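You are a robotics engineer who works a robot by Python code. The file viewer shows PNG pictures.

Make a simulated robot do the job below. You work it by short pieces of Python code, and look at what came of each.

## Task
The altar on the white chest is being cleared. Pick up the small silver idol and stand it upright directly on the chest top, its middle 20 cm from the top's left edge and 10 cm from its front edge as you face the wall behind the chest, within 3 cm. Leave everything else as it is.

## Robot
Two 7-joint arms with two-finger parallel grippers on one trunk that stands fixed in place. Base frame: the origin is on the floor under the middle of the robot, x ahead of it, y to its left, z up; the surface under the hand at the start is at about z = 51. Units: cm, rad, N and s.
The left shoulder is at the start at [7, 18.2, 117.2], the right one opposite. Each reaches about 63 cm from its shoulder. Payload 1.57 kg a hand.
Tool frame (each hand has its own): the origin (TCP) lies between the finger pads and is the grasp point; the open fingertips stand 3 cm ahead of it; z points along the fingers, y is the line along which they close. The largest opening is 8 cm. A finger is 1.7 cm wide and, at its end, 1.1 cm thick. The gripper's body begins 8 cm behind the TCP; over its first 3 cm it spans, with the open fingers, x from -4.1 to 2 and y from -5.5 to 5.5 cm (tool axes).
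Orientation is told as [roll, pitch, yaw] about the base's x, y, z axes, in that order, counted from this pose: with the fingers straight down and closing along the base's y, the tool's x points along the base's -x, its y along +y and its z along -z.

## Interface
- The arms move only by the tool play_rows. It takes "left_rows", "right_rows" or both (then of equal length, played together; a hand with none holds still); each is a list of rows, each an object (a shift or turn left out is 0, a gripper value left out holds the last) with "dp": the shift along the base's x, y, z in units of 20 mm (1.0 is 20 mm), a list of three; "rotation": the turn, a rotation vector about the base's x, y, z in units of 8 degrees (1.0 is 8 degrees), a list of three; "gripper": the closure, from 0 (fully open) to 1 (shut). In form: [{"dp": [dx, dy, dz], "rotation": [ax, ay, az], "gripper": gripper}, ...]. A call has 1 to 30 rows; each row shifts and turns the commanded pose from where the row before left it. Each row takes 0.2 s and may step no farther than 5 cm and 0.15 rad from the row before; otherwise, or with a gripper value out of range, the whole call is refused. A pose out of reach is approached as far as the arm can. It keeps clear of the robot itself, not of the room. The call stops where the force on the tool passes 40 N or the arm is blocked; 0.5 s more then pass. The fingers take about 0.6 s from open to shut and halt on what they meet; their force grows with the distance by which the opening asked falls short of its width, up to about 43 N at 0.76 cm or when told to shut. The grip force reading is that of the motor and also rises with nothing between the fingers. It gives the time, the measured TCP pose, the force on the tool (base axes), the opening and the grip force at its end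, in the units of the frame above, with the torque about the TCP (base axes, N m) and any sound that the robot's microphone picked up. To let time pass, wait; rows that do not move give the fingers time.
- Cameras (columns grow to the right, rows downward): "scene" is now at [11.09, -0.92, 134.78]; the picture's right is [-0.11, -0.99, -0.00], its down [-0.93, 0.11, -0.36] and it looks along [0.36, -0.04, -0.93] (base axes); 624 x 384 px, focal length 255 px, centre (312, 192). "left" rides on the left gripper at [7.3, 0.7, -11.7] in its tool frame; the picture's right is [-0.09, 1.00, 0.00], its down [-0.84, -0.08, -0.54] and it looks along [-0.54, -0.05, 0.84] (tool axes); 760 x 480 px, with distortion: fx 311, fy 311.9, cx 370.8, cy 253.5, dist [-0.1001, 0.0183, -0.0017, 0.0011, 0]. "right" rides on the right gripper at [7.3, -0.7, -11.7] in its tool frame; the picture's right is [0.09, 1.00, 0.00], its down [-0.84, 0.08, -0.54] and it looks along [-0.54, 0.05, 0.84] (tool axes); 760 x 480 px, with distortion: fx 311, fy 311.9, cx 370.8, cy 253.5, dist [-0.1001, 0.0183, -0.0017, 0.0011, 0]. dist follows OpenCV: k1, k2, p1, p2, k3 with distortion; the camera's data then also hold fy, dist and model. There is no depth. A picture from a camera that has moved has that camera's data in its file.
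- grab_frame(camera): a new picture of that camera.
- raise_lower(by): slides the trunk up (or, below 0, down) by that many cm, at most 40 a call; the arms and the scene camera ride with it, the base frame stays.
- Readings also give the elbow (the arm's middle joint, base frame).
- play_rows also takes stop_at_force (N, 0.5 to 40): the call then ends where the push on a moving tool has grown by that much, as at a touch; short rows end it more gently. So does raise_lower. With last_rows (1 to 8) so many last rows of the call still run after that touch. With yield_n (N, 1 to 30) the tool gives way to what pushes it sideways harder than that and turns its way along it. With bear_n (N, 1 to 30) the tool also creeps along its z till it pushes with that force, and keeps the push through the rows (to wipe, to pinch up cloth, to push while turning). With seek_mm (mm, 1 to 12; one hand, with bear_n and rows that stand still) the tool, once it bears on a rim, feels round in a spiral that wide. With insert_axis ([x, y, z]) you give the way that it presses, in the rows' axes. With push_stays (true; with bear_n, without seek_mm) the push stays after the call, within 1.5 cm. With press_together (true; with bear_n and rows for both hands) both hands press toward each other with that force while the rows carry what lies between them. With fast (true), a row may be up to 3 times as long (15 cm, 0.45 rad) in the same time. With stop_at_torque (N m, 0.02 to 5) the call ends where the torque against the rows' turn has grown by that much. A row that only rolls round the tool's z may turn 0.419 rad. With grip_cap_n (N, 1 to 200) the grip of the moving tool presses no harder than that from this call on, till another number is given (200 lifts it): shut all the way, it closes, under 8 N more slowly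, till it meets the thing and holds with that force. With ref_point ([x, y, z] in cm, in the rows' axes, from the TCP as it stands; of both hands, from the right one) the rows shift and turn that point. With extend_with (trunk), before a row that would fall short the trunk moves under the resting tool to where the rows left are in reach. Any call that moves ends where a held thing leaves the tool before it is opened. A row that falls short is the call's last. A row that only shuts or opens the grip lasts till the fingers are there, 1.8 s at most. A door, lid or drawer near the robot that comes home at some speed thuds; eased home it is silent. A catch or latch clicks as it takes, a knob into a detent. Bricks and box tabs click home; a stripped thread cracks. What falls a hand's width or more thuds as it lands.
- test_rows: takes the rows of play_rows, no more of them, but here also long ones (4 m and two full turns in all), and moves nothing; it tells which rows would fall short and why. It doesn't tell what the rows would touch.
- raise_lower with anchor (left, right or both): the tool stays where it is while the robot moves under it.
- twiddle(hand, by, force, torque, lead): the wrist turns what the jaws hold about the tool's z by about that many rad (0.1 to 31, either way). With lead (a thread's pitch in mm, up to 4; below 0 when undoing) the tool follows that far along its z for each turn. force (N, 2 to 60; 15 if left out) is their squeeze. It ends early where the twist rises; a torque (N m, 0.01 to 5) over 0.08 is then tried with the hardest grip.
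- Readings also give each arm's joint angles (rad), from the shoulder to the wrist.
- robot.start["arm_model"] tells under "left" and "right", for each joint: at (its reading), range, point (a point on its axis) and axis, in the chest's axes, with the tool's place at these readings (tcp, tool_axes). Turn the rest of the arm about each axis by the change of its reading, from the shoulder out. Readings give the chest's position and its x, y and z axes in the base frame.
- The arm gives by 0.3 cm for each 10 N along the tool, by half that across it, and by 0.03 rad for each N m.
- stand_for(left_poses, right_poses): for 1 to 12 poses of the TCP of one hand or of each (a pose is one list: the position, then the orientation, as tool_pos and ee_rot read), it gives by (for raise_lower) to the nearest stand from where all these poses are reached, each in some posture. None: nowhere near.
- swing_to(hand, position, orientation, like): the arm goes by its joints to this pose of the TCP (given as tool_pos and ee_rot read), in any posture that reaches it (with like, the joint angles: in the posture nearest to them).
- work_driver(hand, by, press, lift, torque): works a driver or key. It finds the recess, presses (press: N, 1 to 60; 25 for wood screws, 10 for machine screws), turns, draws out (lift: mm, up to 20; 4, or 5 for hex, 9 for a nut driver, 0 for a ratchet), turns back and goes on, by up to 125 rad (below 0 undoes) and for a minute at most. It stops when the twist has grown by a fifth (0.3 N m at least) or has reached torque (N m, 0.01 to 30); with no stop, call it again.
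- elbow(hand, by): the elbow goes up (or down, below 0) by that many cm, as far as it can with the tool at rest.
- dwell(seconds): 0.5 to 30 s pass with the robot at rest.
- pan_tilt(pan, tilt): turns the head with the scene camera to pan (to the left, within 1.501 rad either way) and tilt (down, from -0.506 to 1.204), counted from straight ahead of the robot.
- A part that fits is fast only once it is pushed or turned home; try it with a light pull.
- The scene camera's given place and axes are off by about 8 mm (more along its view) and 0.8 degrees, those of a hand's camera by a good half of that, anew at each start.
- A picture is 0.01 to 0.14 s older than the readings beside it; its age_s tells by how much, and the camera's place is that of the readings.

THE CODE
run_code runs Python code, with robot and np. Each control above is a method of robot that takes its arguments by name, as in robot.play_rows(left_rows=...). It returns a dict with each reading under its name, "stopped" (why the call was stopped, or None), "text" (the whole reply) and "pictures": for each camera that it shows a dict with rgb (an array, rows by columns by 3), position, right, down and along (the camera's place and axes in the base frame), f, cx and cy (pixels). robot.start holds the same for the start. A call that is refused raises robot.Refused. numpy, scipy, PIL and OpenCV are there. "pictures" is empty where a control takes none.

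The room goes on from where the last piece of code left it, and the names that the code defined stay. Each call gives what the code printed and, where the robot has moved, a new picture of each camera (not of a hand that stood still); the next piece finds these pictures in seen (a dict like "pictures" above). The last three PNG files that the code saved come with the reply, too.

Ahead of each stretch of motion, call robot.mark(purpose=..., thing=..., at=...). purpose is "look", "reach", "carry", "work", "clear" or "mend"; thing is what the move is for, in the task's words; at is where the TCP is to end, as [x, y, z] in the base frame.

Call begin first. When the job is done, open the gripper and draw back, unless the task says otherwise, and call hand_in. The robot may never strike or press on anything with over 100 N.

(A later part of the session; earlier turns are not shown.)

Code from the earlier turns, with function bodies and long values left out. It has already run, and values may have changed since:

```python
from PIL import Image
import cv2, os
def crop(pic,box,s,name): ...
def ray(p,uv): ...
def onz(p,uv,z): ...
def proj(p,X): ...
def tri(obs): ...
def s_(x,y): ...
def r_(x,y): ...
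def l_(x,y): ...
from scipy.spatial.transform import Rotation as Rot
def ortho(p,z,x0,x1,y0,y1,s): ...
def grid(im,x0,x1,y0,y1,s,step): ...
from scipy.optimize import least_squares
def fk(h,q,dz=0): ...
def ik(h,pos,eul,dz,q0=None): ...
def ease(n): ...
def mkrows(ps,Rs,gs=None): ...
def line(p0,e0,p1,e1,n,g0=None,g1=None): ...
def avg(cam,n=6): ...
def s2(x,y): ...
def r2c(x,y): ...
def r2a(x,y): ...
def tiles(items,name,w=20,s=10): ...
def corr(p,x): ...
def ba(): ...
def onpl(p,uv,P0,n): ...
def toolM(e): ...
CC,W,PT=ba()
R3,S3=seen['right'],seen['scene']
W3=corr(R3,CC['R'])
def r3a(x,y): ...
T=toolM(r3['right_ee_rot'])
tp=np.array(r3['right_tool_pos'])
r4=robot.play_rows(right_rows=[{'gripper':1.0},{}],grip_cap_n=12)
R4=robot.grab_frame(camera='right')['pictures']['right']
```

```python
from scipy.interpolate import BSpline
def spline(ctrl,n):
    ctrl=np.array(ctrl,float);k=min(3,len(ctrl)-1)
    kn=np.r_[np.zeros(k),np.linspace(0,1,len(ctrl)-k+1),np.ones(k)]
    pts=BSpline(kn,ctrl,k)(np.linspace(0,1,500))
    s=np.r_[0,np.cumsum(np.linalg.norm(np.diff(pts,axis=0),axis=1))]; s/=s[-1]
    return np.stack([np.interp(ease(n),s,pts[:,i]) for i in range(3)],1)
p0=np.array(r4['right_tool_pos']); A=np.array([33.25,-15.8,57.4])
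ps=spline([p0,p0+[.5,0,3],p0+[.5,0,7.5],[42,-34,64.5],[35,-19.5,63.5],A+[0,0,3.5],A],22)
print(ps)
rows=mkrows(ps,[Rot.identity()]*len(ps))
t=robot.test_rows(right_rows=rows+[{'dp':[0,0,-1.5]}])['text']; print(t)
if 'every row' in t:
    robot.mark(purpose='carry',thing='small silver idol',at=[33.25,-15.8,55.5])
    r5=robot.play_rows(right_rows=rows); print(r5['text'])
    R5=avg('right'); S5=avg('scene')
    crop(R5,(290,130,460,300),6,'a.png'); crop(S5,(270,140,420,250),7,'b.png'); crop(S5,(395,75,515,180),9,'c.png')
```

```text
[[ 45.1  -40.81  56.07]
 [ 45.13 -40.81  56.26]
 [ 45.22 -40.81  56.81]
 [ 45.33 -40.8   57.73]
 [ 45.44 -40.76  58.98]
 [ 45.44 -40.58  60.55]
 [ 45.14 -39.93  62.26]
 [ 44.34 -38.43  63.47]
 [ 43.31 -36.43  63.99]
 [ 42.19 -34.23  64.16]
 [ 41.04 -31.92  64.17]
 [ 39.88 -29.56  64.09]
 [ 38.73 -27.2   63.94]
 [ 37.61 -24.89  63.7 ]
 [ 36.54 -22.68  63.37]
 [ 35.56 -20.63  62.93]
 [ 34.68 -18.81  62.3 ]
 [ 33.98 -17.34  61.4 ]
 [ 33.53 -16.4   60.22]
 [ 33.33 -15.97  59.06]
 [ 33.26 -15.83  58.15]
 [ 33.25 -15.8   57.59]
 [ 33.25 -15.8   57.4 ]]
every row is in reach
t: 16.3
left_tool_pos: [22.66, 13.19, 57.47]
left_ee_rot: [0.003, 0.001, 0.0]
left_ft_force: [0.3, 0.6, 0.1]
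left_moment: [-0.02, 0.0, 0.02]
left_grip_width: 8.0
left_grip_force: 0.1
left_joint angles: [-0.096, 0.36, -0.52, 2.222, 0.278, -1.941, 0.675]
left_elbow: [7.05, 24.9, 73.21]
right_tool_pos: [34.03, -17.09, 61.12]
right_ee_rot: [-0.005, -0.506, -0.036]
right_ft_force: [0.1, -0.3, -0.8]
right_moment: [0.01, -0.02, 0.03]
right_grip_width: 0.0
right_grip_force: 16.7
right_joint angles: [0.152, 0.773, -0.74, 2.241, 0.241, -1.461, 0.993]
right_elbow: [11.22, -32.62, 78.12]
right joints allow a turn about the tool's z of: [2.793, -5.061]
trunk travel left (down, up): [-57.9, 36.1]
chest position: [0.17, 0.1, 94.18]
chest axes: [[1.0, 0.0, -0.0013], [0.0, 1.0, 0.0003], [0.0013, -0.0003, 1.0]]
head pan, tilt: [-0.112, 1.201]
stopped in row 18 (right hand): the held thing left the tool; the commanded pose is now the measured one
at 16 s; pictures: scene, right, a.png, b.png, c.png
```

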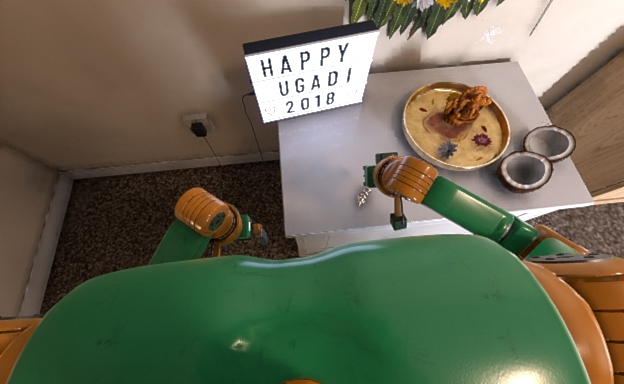

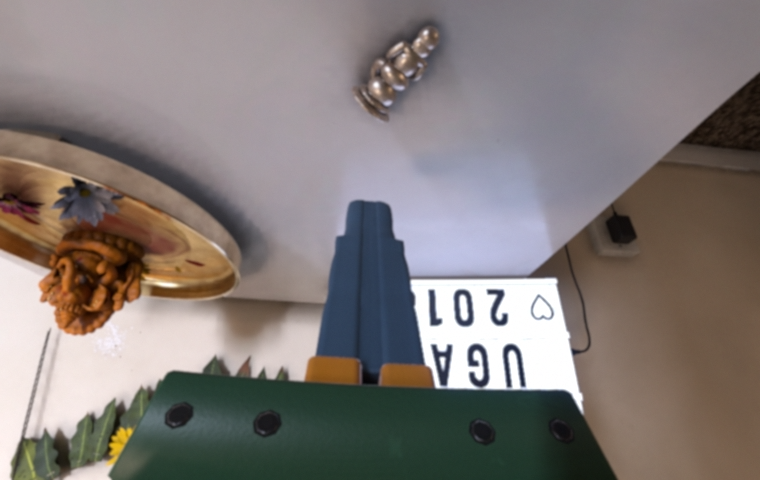

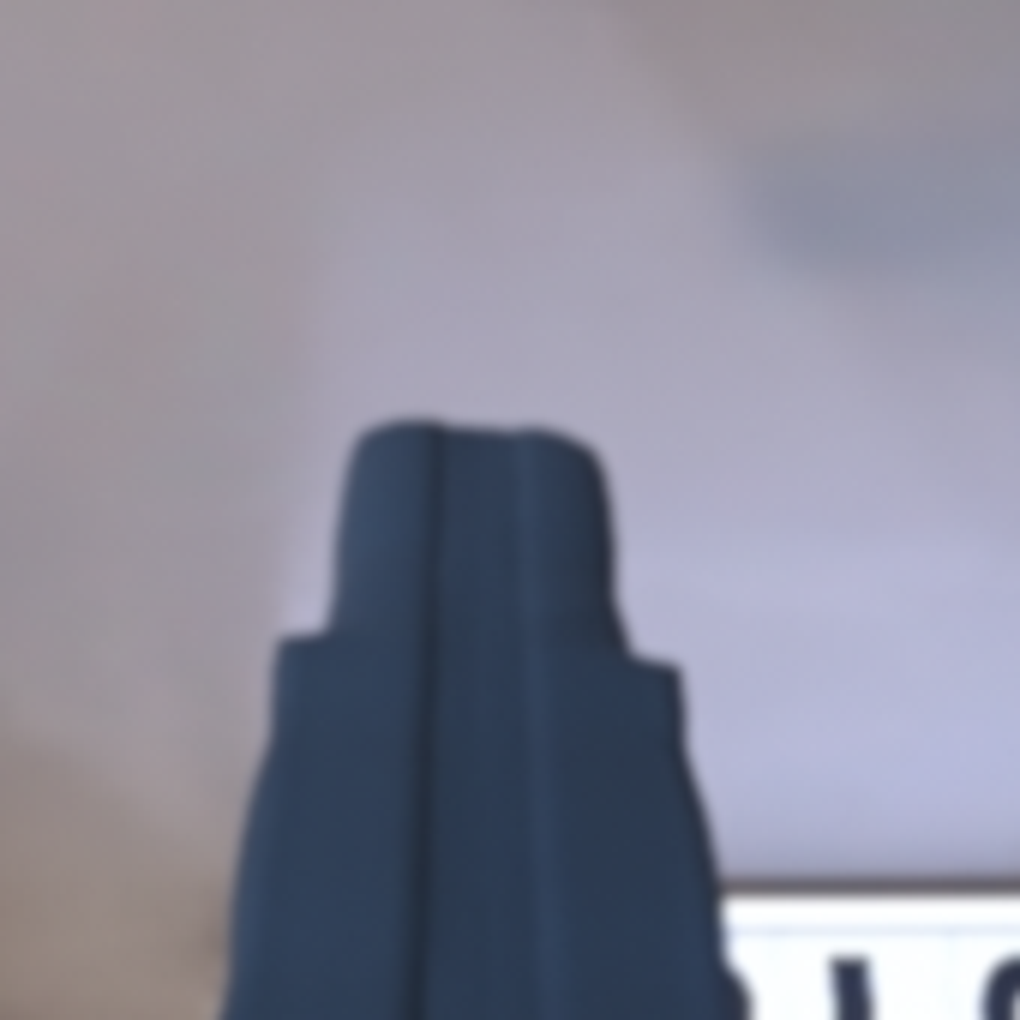

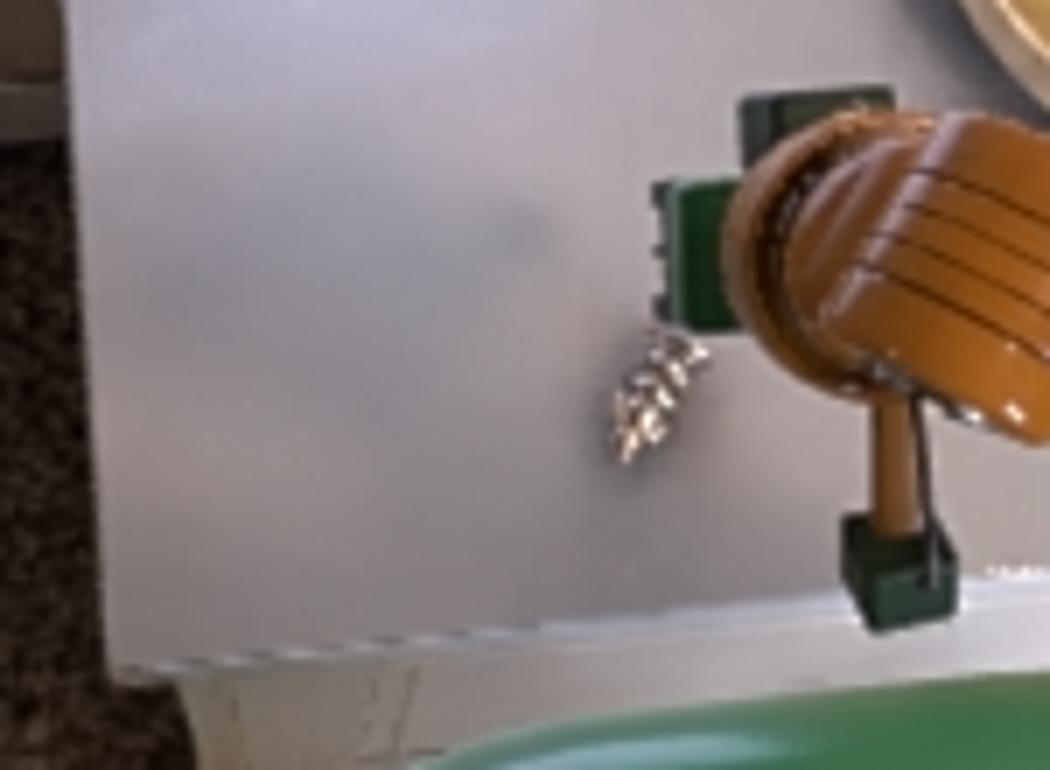

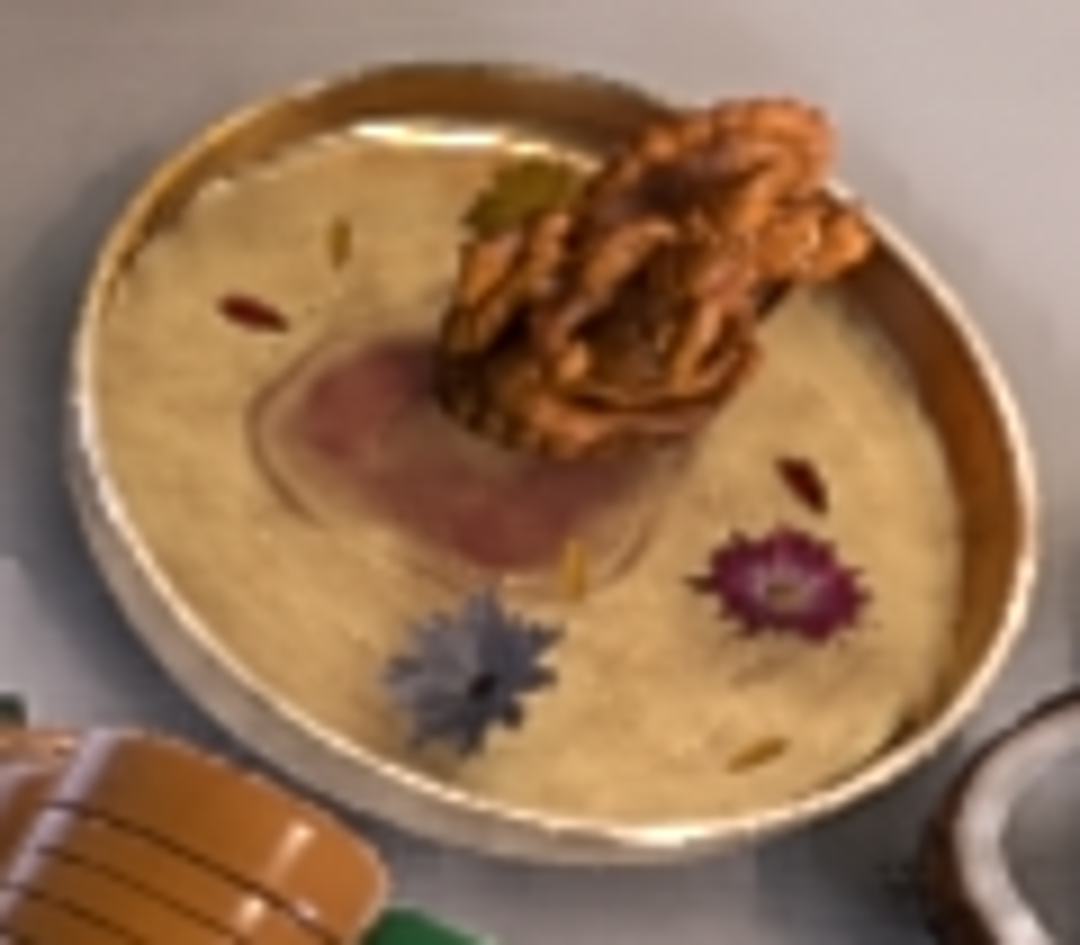

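```python
R5=avg('right',8); S5=avg('scene',8); L5=avg('left',8)
W5=corr(R5,CC['R']); WS5=corr(S5,CC['S']); WL5=corr(L5,CC['L'])
crop(R5,(340,10,460,130),9,'a.png'); crop(S5,(345,178,385,214),24,'b.png')
c=onz(W5,(398,73),52); print(c,proj(WL5,c))
crop(L5,(0,240,140,380),8,'c.png')
print(onz(W5,(436,28),51.8),onz(W5,(369,106),52))
```

```text
[ 31.46 -15.91  52.  ] [[ 52.08 332.  ]]
[ 29.17 -14.36  51.8 ] [ 33.58 -17.35  52.  ]
at 16 s; pictures: a.png, b.png, c.png
```

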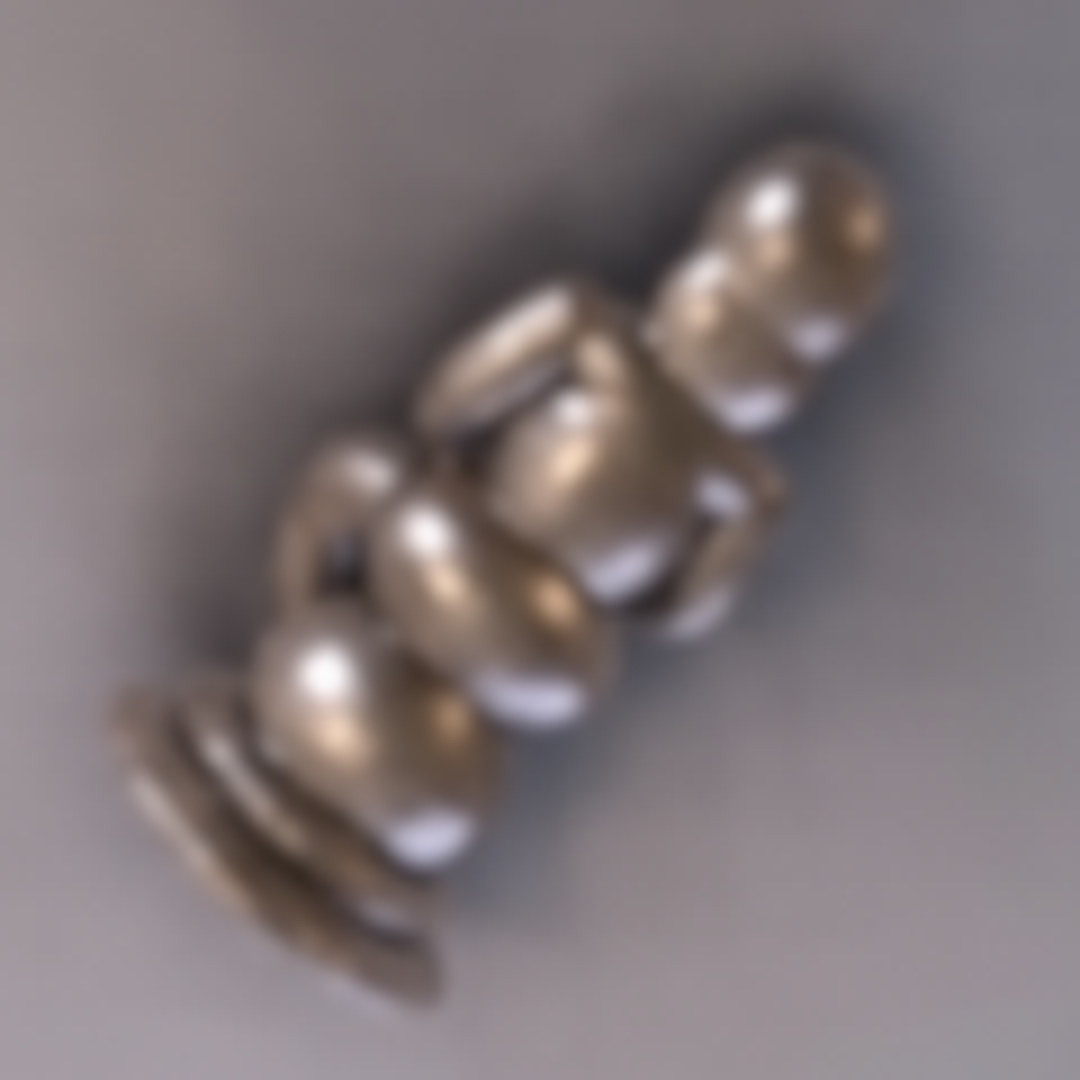

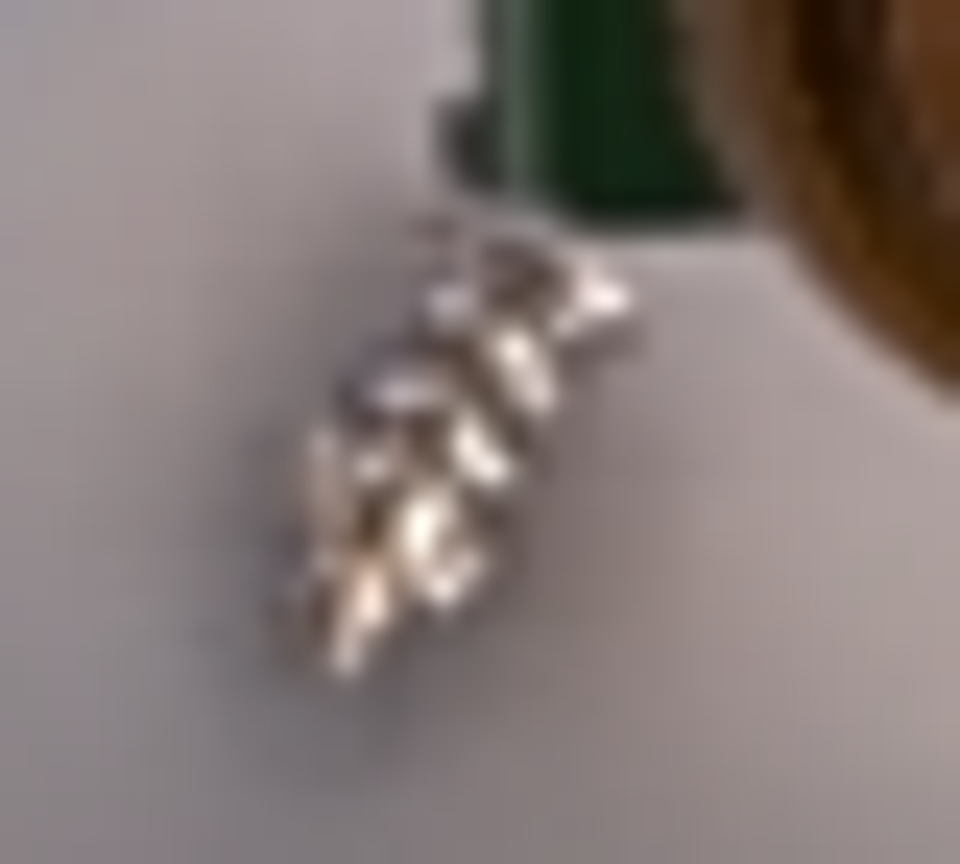

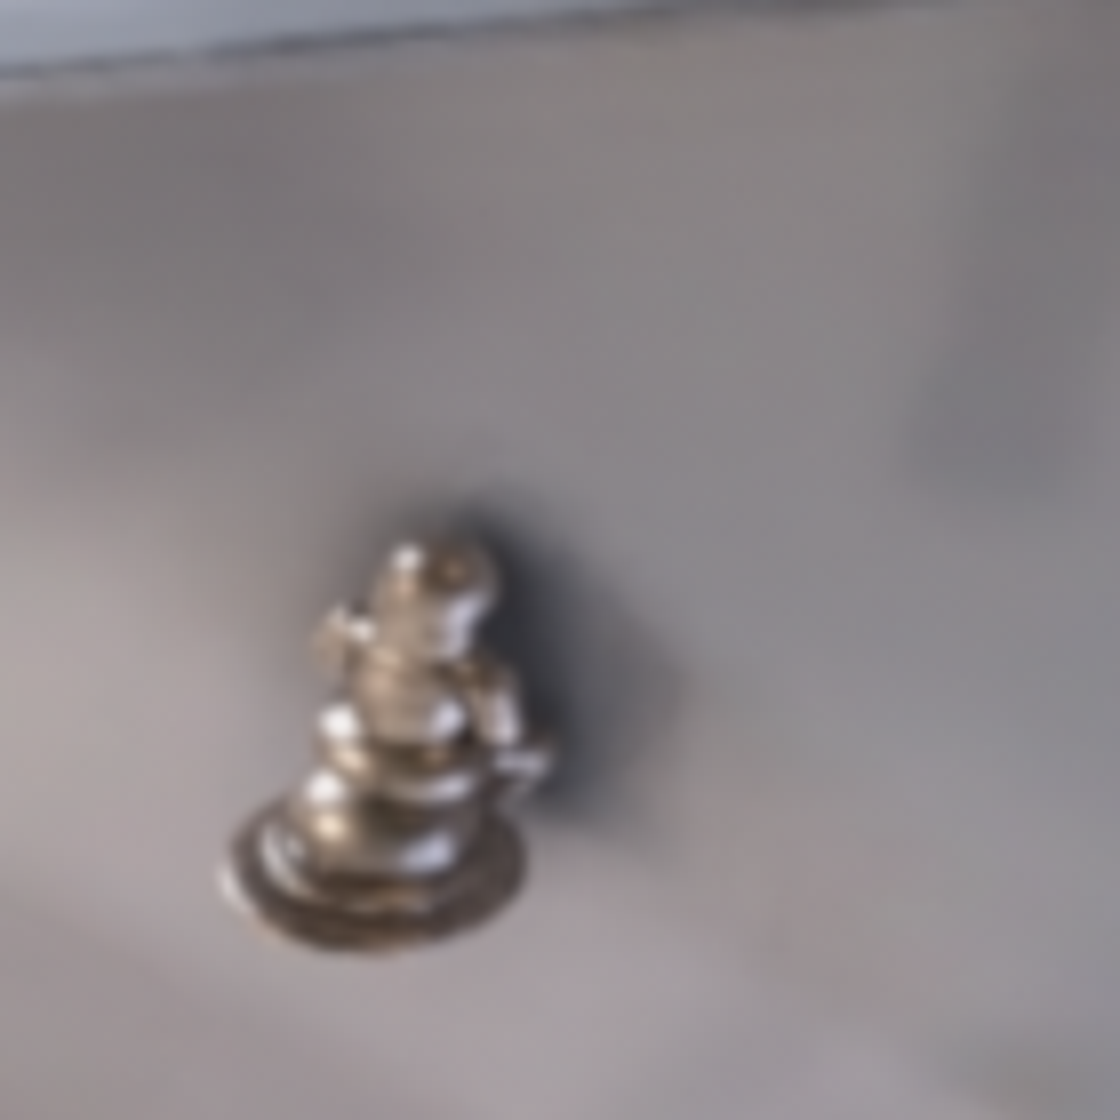

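```python
def r5a(x,y): return (340+x/9-.5,10+y/9-.5)
def l5a(x,y): return (x/8-.5,240+y/8-.5)
def s5a(x,y): return (345+x/24-.5,178+y/24-.5)
Q={}
for nm,a,b in [('crown',(803,245),(437,590)),('head',(735,340),(425,620)),('torso',(600,475),(408,700)),('hips',(493,605),(405,750)),('seat',(378,735),(385,820)),('base',(277,848),(374,862)),('shA',(580,300),(340,625)),('shB',(765,485),(485,675)),('elbB',(690,615),(508,735))]:
    Q[nm],e=tri([(W5,r5a(*a)),(WL5,l5a(*b))]); print(nm,Q[nm],e,(proj(WS5,Q[nm])[0]+.5-[345,178])*24)
ax=Q['crown']-Q['base']; print(np.linalg.norm(ax),ax/np.linalg.norm(ax),np.degrees(np.arctan2(ax[1],ax[0])))
ims=[]
for p in (W5,WL5,WS5):
    ims.append(grid(ortho(p,52.3,27,37,-20,-12,55),27,37,-20,-12,55,1))
Image.fromarray(np.hstack(ims)).save('a.png')
```

```text
crown [ 29.65 -14.61  51.65] [0.02, 0.02] [334.7 649.5]
head [ 30.04 -14.92  51.78] [0.09, 0.09] [359.62 607.15]
torso [ 30.84 -15.56  52.02] [0.0, 0.0] [410.57 521.23]
hips [ 31.57 -16.09  52.09] [0.05, 0.05] [449.17 448.53]
seat [ 32.32 -16.71  52.36] [0.01, 0.01] [499.31 366.83]
base [ 32.99 -17.29  52.46] [0.09, 0.09] [543.77 298.68]
shA [ 29.87 -15.8   51.92] [0.04, 0.04] [448.33 609.44]
shB [ 30.8  -14.62  51.86] [0.1, 0.1] [319.81 539.21]
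elbB [ 31.63 -14.92  51.89] [0.08, 0.08] [334.71 461.23]
4.3582221145783775 [-0.77  0.61 -0.19] 141.2566093405561
at 16 s; pictures: a.png
```

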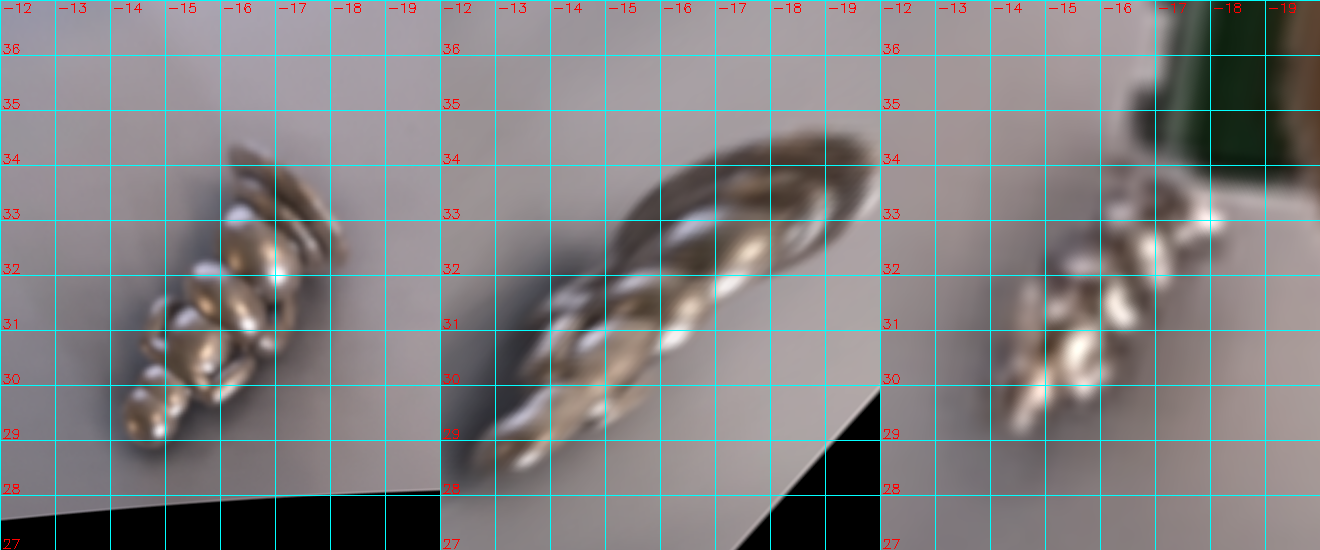

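```python
# idol frame: x forward(face), y its left, z up from the foot's underside
def lm(x):
    d={'base':[0,0,.15],'seat':[0,0,x[0]],'hips':[x[14],0,x[1]],'torso':[x[15],0,x[2]],'head':[x[16],0,x[3]],'crown':[x[17],0,x[4]]}
    for n,i in (('knee',5),('elb',8),('sh',11)):
        d[n+'L']=[x[i],x[i+1],x[i+2]]; d[n+'R']=[x[i],-x[i+1],x[i+2]]
    return {k:np.array(v) for k,v in d.items()}
lying=[(W5,r5a,dict(crown=(803,245),head=(735,340),torso=(600,475),hips=(493,605),seat=(378,735),base=(277,848),shL=(575,312),shR=(755,487),elbL=(447,412),elbR=(685,612),kneeL=(355,472))),
(WL5,l5a,dict(crown=(437,590),head=(425,620),torso=(408,700),hips=(405,750),seat=(385,820),base=(374,862),shL=(340,628),shR=(485,675),elbR=(506,732),kneeR=(532,762)))]
stand=[(W3,r3a,dict(kneeL=(412,365),kneeR=(650,355),elbL=(412,545),elbR=(675,555),shL=(430,650),shR=(660,650),crown=(541,797))),
(W['R2'],r2a,dict(kneeL=(300,455),kneeR=(520,402),elbL=(325,600),elbR=(563,575),shL=(350,697),shR=(555,668),crown=(447,815)))]
Rl0=Rot.from_euler('z',141.3,degrees=True)*Rot.from_euler('y',101,degrees=True)
x0=np.r_[1.05,2,2.95,4,4.5,.65,.87,1.55,.2,.87,2.5,0,.77,3.45,0,0,0,0, 33.1,-17.4,52.5,0,0,0, 46.1,-40.8,52.25,np.pi]
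def f(x):
    M=lm(x);res=[];Rl=Rl0*Rot.from_rotvec(x[21:24]);Rs=Rot.from_euler('z',x[27])
    for p,fn,d in lying:
        for k,uv in d.items(): res+=list(proj(p,x[18:21]+Rl.apply(M[k]))[0]-fn(*uv))
    for p,fn,d in stand:
        for k,uv in d.items(): res+=list((proj(p,x[24:27]+Rs.apply(M[k]))[0]-fn(*uv))/1.5)
    return np.r_[res,x[14:18]/.1,(x[26]-52.27)/.1]
r=least_squares(f,x0); xm=r.x; M=lm(xm); print(np.sqrt(np.mean(r.fun**2)))
Rl=Rl0*Rot.from_rotvec(xm[21:24]); Pl=xm[18:21]; u=Rl.apply([0,0,1])
print('axis',u,np.degrees(np.arctan2(u[1],u[0])),np.degrees(np.arcsin(u[2])),'lateral',Rl.apply([0,1,0]),'stand',xm[24:27],np.degrees(xm[27]))
uh=np.array([u[0],u[1],0]);uh/=np.linalg.norm(uh); lv=np.cross([0,0,1],uh)
for k in M:
    X=Pl+Rl.apply(M[k]); print(k,M[k],X,'along',round((X-Pl)@uh,2),'lat',round((X-Pl)@lv,2))
def overlay(p,Rr,Pp,box,s):
    im=np.array(Image.fromarray(p['rgb']).crop(box).resize(((box[2]-box[0])*s,(box[3]-box[1])*s),Image.BICUBIC))
    px=lambda X:((proj(p,Pp+Rr.apply(X))+.5-box[:2])*s).round().astype(np.int32)
    th=np.linspace(0,2*np.pi,50)
    for h in (0,.28): cv2.polylines(im,[px(np.c_[1.4*np.cos(th),1.4*np.sin(th),h+0*th])],True,(0,255,0),1)
    for k in M: cv2.circle(im,tuple(int(a) for a in px(M[k])[0]),4,(255,0,0),-1)
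    return im
Image.fromarray(overlay(W5,Rl,Pl,(340,10,460,130),8)).save('a.png')
Image.fromarray(overlay(WL5,Rl,Pl,(10,295,90,370),12)).save('b.png')
Image.fromarray(overlay(W3,Rot.from_euler('z',xm[27]),xm[24:27],(320,160,420,295),7)).save('c.png')
```

```text
0.730478140583603
axis [-0.77  0.6  -0.18] 142.02071444916956 -10.653947928099447 lateral [-0.62 -0.79  0.02] stand [ 46.02 -40.83  52.3 ] 188.41394261289025
base [0.   0.   0.15] [ 33.04 -17.25  52.51] along 0.15 lat -0.0
seat [0.   0.   1.04] [ 32.35 -16.71  52.34] along 1.03 lat -0.0
hips [0.02 0.   2.05] [ 31.56 -16.1   52.14] along 2.02 lat 0.0
torso [-0.02  0.    2.96] [ 30.86 -15.55  52.01] along 2.92 lat -0.0
head [-0.01  0.    3.97] [ 30.07 -14.94  51.82] along 3.91 lat -0.0
crown [-0.02  0.    4.55] [ 29.63 -14.59  51.71] along 4.47 lat -0.0
kneeL [0.92 0.81 1.84] [ 31.35 -16.99  51.32] along 1.64 lat 0.83
kneeR [ 0.92 -0.81  1.84] [ 32.35 -15.72  51.28] along 1.63 lat -0.79
elbL [0.07 0.92 2.71] [ 30.5  -16.43  51.99] along 2.65 lat 0.92
elbR [ 0.07 -0.92  2.71] [ 31.63 -14.99  51.95] along 2.64 lat -0.92
shL [-0.    0.75  3.5 ] [ 29.98 -15.81  51.91] along 3.44 lat 0.75
shR [-0.   -0.75  3.5 ] [ 30.91 -14.64  51.87] along 3.44 lat -0.75
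at 16 s; pictures: a.png, b.png, c.png
```

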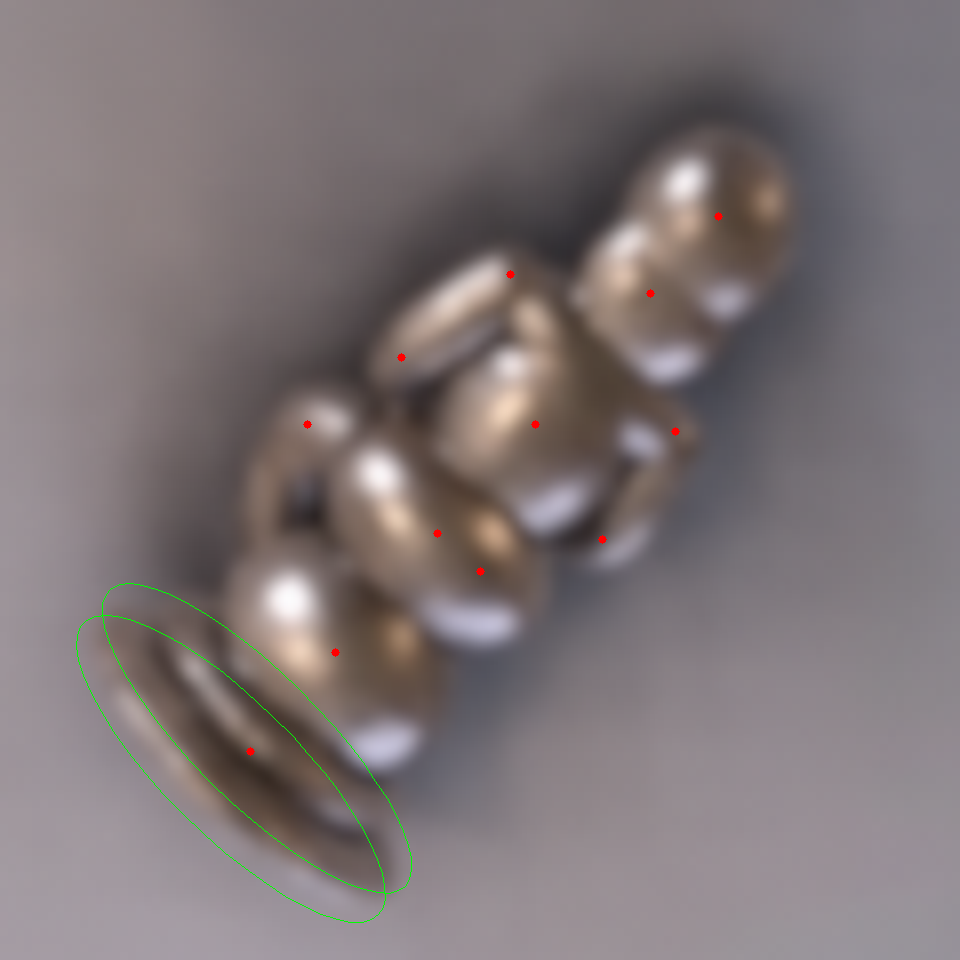

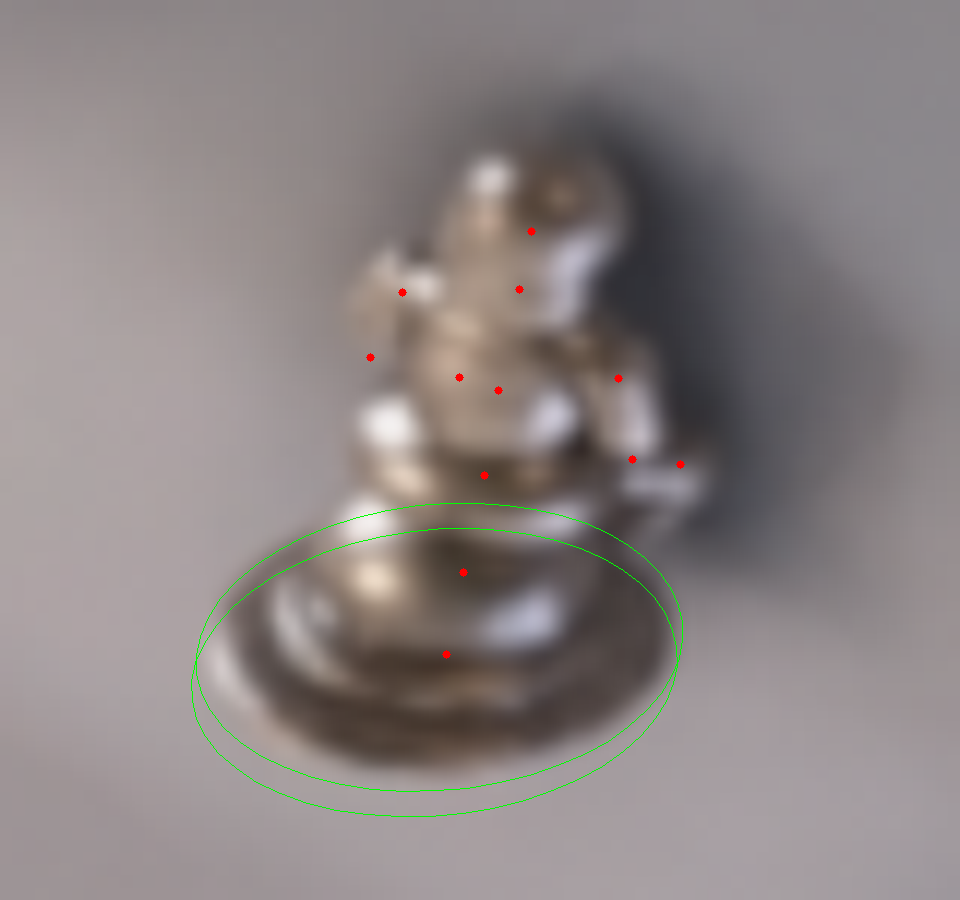

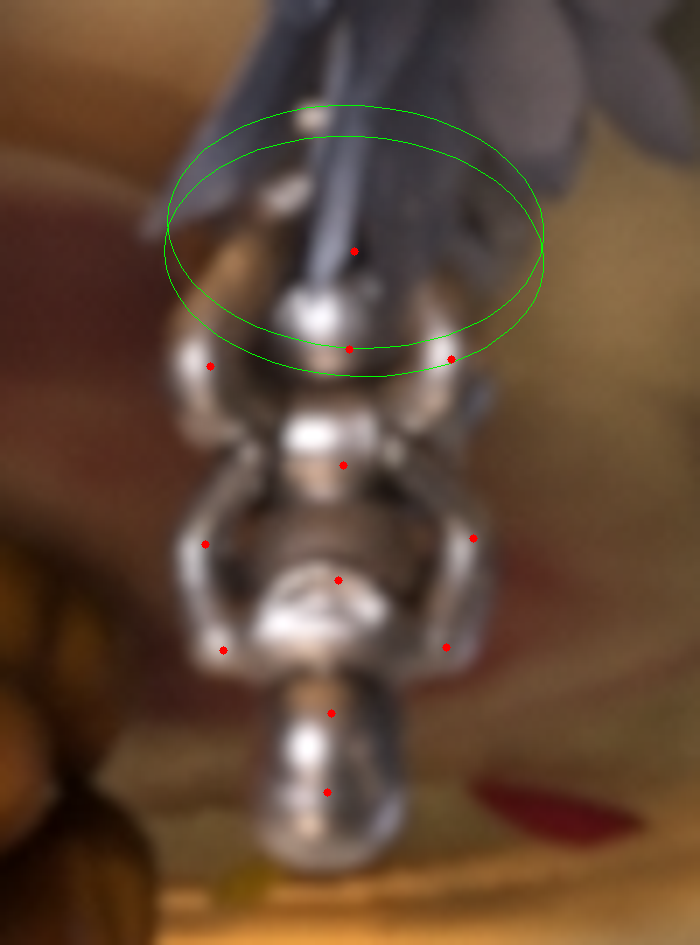

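```python
yawp=np.arctan2(u[1],u[0])-np.pi; tilt=np.pi/2-np.arcsin(u[2])
al=np.radians(42); EP=np.array([0,-al,yawp]); TP=toolM(EP)
corner=Pl+2.6*uh; corner[2]=51.17
GP=corner-TP@[.85,0,3]; print('pick',GP,EP,'cam',GP+TP@[7.3,-.7,-11.7])
for k in ('base','seat','hips','elbL','shL','kneeL'): print(k,TP.T@(Pl+Rl.apply(M[k])-GP))
foot_t=TP.T@(Pl-GP)
q,er=ik('right',GP,EP,-23,r5['right_joint angles']); print(q,er,fk('right',q,-23)[2][[3,5]])
for yf in (-1.7,-1.9,-2.1,-2.3):
    EF=np.array([0,tilt-al,yf]); qq=q.copy(); print('yaw',yf)
    ps=[np.array(r5['right_tool_pos'])];Rs=[Rot.from_euler('xyz',r5['right_ee_rot'])]
    for s in np.linspace(0,1,9):
        e=EP+(EF-EP)*s; foot=Pl+(np.array([34,-15.8,51.05])-Pl)*s+[0,0,1.5*np.sin(np.pi*s)]
        p=foot-toolM(e)@foot_t; ps.append(p);Rs.append(Rot.from_euler('xyz',e))
        qq,er=ik('right',p,e,-23,qq)
        if s in(0.25,.5,.75,1): print('  ',s,p,qq,round(er,2),fk('right',qq,-23)[2][[3,5]].ravel())
    print(robot.test_rows(right_rows=mkrows(ps,Rs))['text'])
```

```text
pick [ 30.02 -14.89  53.97] [ 0.   -0.73 -0.66] cam [19.14 -7.29 57.78]
base [-1.87  0.    3.65]
seat [-1.11  0.    3.18]
hips [-0.23 -0.    2.67]
elbL [ 0.34 -0.92  2.35]
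shL [ 0.98 -0.75  1.89]
kneeL [ 0.04 -0.83  3.54]
[-0.    0.32 -1.01  1.79 -0.56 -1.61  1.69] 0.00033712332748450804 [[  8.28 -23.19  72.8 ]
 [ 18.95  -6.24  69.58]]
yaw -1.7
   0.25 [ 31.56 -14.57  56.21] [ 0.14  0.23 -0.62  1.86 -0.03 -1.84  1.52] 0.0 [ 11.93 -21.81  73.03  27.89  -9.72  76.31]
   0.5 [ 33.03 -15.24  57.27] [ 0.26  0.19 -0.2   1.67  0.39 -1.91  1.45] 0.0 [ 14.71 -21.89  73.88  34.19 -18.05  78.05]
   0.75 [ 33.84 -16.57  56.69] [ 0.31  0.22  0.17  1.32  0.73 -1.84  1.33] 0.0 [ 15.61 -23.38  74.57  35.35 -28.06  74.2 ]
   1.0 [ 33.72 -17.92  54.69] [ 0.41  0.32  0.44  0.62  0.99 -1.68  0.96] 0.0 [ 17.06 -26.07  76.22  31.42 -35.71  65.61]
every row is in reach
yaw -1.9
   0.25 [ 31.68 -14.49  56.21] [ 0.15  0.2  -0.6   1.84 -0.05 -1.85  1.55] 0.0 [ 12.09 -21.25  72.98  28.26  -9.46  76.31]
   0.5 [ 33.17 -15.19  57.27] [ 0.24  0.16 -0.16  1.68  0.35 -1.91  1.52] 0.0 [ 14.48 -21.3   73.7   34.04 -18.11  78.05]
   0.75 [ 33.78 -16.57  56.69] [ 0.23  0.18  0.25  1.44  0.69 -1.82  1.44] 0.0 [ 14.06 -22.55  73.78  33.55 -28.16  74.2 ]
   1.0 [ 33.31 -17.83  54.69] [ 0.17  0.19  0.6   1.03  1.02 -1.67  1.16] 0.0 [ 12.61 -23.58  73.58  27.51 -34.8   65.61]
every row is in reach
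yaw -2.1
   0.25 [ 31.81 -14.4   56.21] [ 0.15  0.17 -0.59  1.82 -0.07 -1.86  1.58] 0.0 [ 12.26 -20.7   72.95  28.64  -9.21  76.31]
   0.5 [ 33.31 -15.16  57.27] [ 0.23  0.13 -0.13  1.69  0.32 -1.91  1.58] 0.0 [ 14.27 -20.71  73.54  33.88 -18.15  78.05]
   0.75 [ 33.72 -16.57  56.69] [ 0.16  0.12  0.32  1.55  0.66 -1.79  1.54] 0.0 [ 12.59 -21.48  73.14  31.77 -27.99  74.2 ]
   1.0 [ 32.92 -17.65  54.69] [ 0.03  0.05  0.7   1.29  1.02 -1.6   1.28] 0.0 [  9.39 -20.68  72.45  23.87 -33.13  65.62]
every row is in reach
yaw -2.3
   0.25 [ 31.94 -14.33  56.21] [ 0.16  0.15 -0.58  1.8  -0.09 -1.87  1.6 ] 0.0 [ 12.45 -20.18  72.94  29.03  -8.99  76.31]
   0.5 [ 33.45 -15.14  57.27] [ 0.22  0.1  -0.1   1.7   0.28 -1.9   1.65] 0.0 [ 14.07 -20.12  73.41  33.73 -18.17  78.05]
   0.75 [ 33.67 -16.55  56.69] [ 0.09  0.05  0.37  1.65  0.61 -1.75  1.63] 0.0 [ 11.18 -20.21  72.66  30.03 -27.56  74.2 ]
   1.0 [ 32.57 -17.4   54.69] [-0.09 -0.1   0.77  1.49  1.01 -1.49  1.36] 0.0 [  6.8  -17.47  72.2   20.63 -30.77  65.62]
every row is in reach
at 16 s; pictures: scene
```

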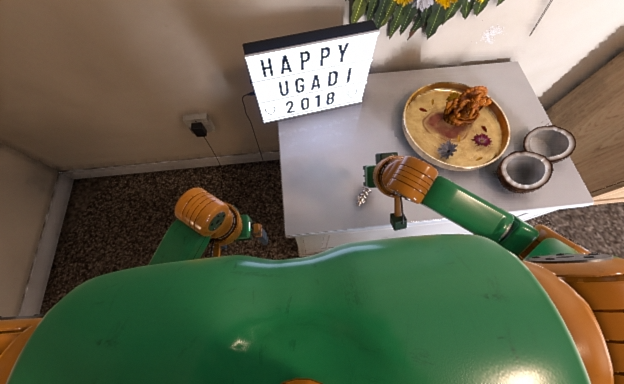

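```python
p0=np.array(r5['right_tool_pos']); n=15
ps=spline([p0,p0+[-2.5,1.4,-1.0],GP+[-.4,.3,4.5],GP+[0,0,2],GP],n)
s=np.r_[ease(9),np.ones(n-9)]
e0=np.array(r5['right_ee_rot'])
Rs=[Rot.from_euler('xyz',e0+(EP-e0)*a) for a in s]
gs=1+(0.42-1)*np.minimum(1,np.arange(n+1)/4)
rows=mkrows(ps,Rs,gs); print(ps)
t=robot.test_rows(right_rows=rows)['text']; print(t)
if 'every row' in t:
    robot.mark(purpose='mend',thing='small silver idol',at=GP.tolist())
    r6=robot.play_rows(right_rows=rows,grip_cap_n=200); print(r6['text'])
    R6=avg('right'); L6=avg('left')
    W6=corr(R6,CC['R']); WL6=corr(L6,CC['L'])
    Image.fromarray(overlay(W6,Rl,Pl,(290,140,460,300),6)).save('a.png')
    Image.fromarray(overlay(WL6,Rl,Pl,(0,270,120,380),9)).save('b.png')
    T=toolM(r6['right_ee_rot']); tp=np.array(r6['right_tool_pos'])
    for k in ('base','seat','hips','elbL','elbR','shL','kneeL'): print(k,T.T@(Pl+Rl.apply(M[k])-tp))
```

```text
[[ 34.03 -17.09  61.12]
 [ 33.94 -17.04  61.08]
 [ 33.69 -16.9   60.98]
 [ 33.27 -16.66  60.8 ]
 [ 32.72 -16.36  60.54]
 [ 32.07 -15.99  60.2 ]
 [ 31.37 -15.6   59.74]
 [ 30.7  -15.22  59.12]
 [ 30.21 -14.95  58.28]
 [ 30.   -14.85  57.32]
 [ 29.97 -14.85  56.39]
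 [ 29.99 -14.87  55.57]
 [ 30.01 -14.88  54.9 ]
 [ 30.02 -14.89  54.39]
 [ 30.02 -14.89  54.07]
 [ 30.02 -14.89  53.97]]
every row is in reach
t: 20.4
left_tool_pos: [22.6, 13.0, 57.49]
left_ee_rot: [0.003, 0.001, 0.0]
left_ft_force: [-0.4, -0.7, 0.8]
left_moment: [-0.02, 0.01, 0.0]
left_grip_width: 8.0
left_grip_force: 0.1
left_joint angles: [-0.096, 0.36, -0.52, 2.22, 0.278, -1.939, 0.675]
left_elbow: [7.05, 24.9, 73.21]
right_tool_pos: [29.95, -14.92, 53.87]
right_ee_rot: [-0.005, -0.734, -0.659]
right_ft_force: [-0.8, 0.6, -0.7]
right_moment: [-0.01, -0.02, 0.02]
right_grip_width: 4.62
right_grip_force: 0.0
right_joint angles: [-0.021, 0.3, -0.983, 1.782, -0.583, -1.593, 1.67]
right_elbow: [7.97, -23.03, 72.8]
right joints allow a turn about the tool's z of: [1.745, -5.934]
trunk travel left (down, up): [-57.9, 36.1]
chest position: [0.14, 0.15, 94.23]
chest axes: [[1.0, 0.0, -0.001], [0.0, 1.0, -0.0002], [0.001, 0.0002, 1.0]]
head pan, tilt: [-0.112, 1.201]
base [-1.96  0.07  3.6 ]
seat [-1.2   0.07  3.14]
hips [-0.32  0.07  2.63]
elbL [ 0.25 -0.85  2.31]
elbR [0.26 0.99 2.34]
shL [ 0.89 -0.68  1.84]
kneeL [-0.05 -0.76  3.49]
at 20 s; pictures: scene, right, a.png, b.png
```

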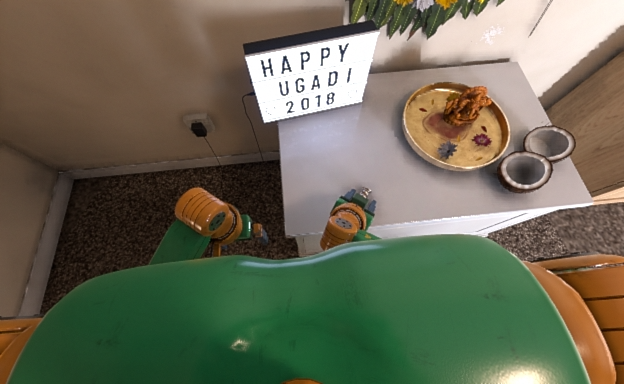

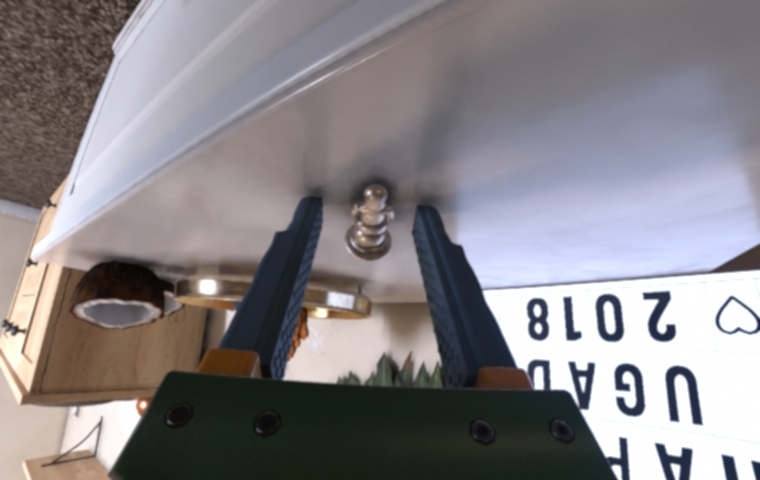

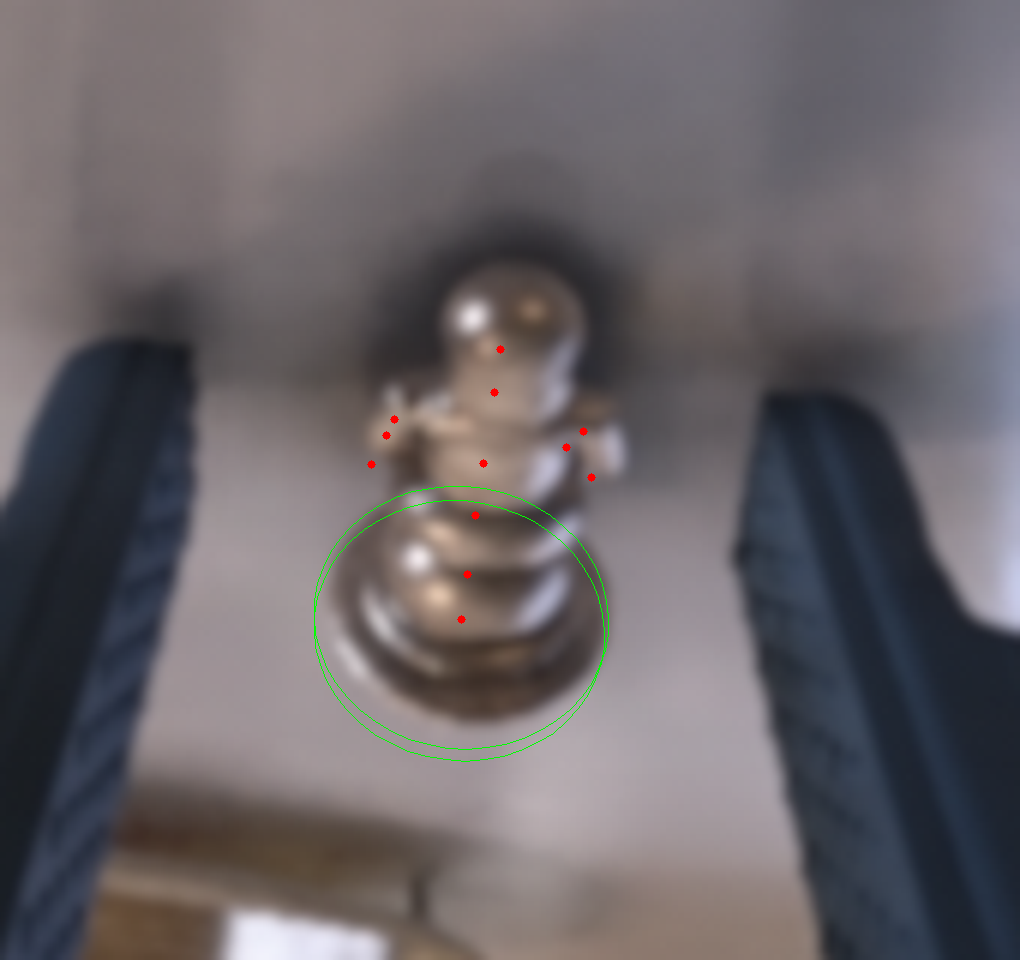

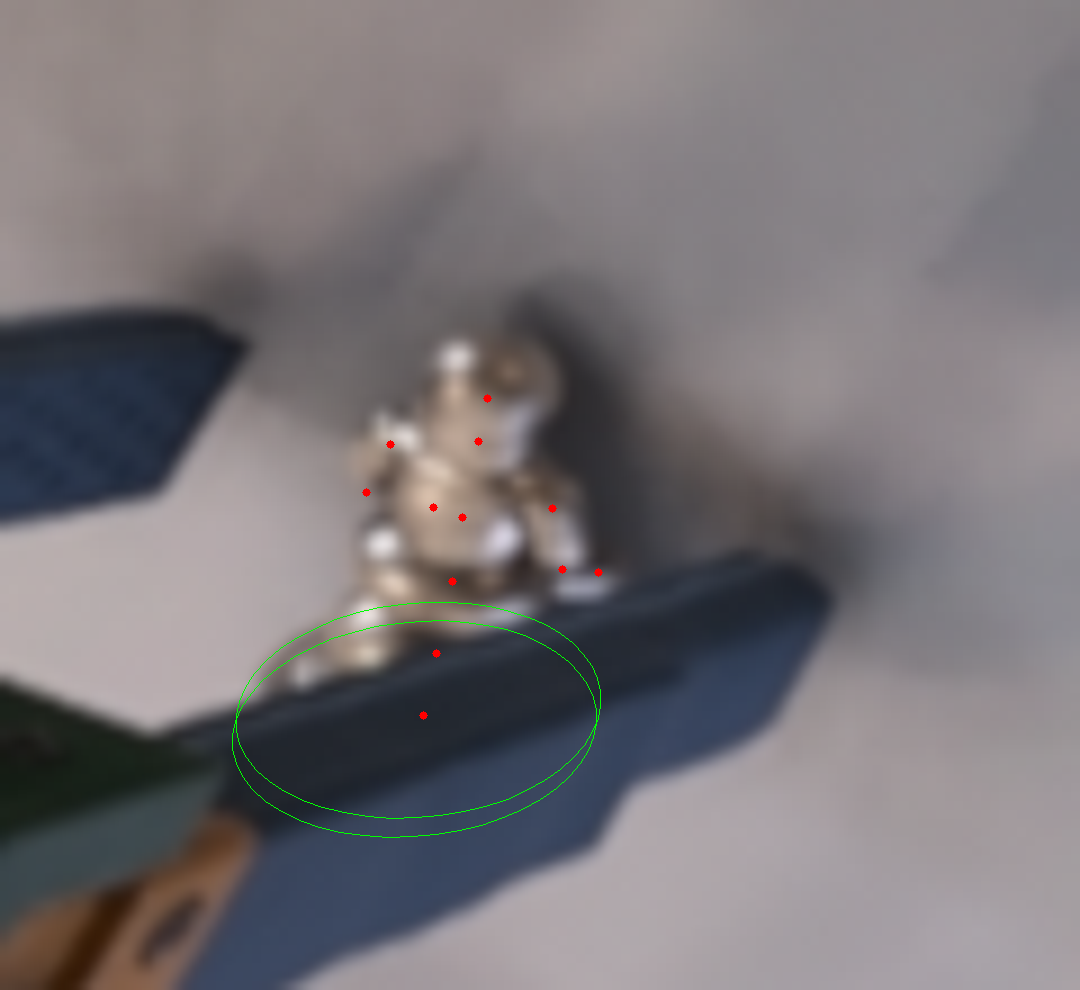

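```python
r7=robot.play_rows(right_rows=[{'gripper':0.58,'dp':[0,0,-0.015]},{'gripper':0.7,'dp':[0,0,-0.015]},{'gripper':0.78,'dp':[0,0,-0.005]},{'gripper':1.0},{}]); print(r7['text'])
R7=avg('right',3); L7=avg('left',3)
W7=corr(R7,CC['R']); WL7=corr(L7,CC['L'])
Pl2=Pl+[0,0,-.15]
Image.fromarray(overlay(W7,Rl,Pl2,(290,140,460,300),6)).save('a.png')
Image.fromarray(overlay(WL7,Rl,Pl,(0,270,120,380),9)).save('b.png')
```

```text
t: 21.8
left_tool_pos: [22.56, 13.0, 57.5]
left_ee_rot: [0.003, 0.001, 0.0]
left_ft_force: [0.7, 0.7, 0.2]
left_mean force: [0.08, -0.02, 0.23]
left_moment: [-0.01, 0.01, -0.02]
left_grip_width: 8.0
left_grip_force: 0.1
left_joint angles: [-0.096, 0.36, -0.52, 2.22, 0.278, -1.937, 0.675]
left_elbow: [7.05, 24.9, 73.21]
right_tool_pos: [29.95, -14.93, 53.85]
right_ee_rot: [-0.006, -0.731, -0.657]
right_ft_force: [-1.3, -1.1, 3.2]
right_mean force: [-0.58, -0.45, 3.35]
right_moment: [-0.07, 0.03, 0.0]
right_grip_width: 2.08
right_grip_force: 42.9
right_joint angles: [-0.021, 0.298, -0.981, 1.777, -0.583, -1.592, 1.669]
right_elbow: [7.78, -22.93, 72.8]
right joints allow a turn about the tool's z of: [1.745, -5.934]
trunk travel left (down, up): [-57.9, 36.1]
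chest position: [-0.02, 0.03, 94.22]
chest axes: [[1.0, -0.0001, -0.0002], [0.0001, 1.0, -0.0003], [0.0002, 0.0003, 1.0]]
head pan, tilt: [-0.112, 1.201]
at 22 s; pictures: scene, right, a.png, b.png
```

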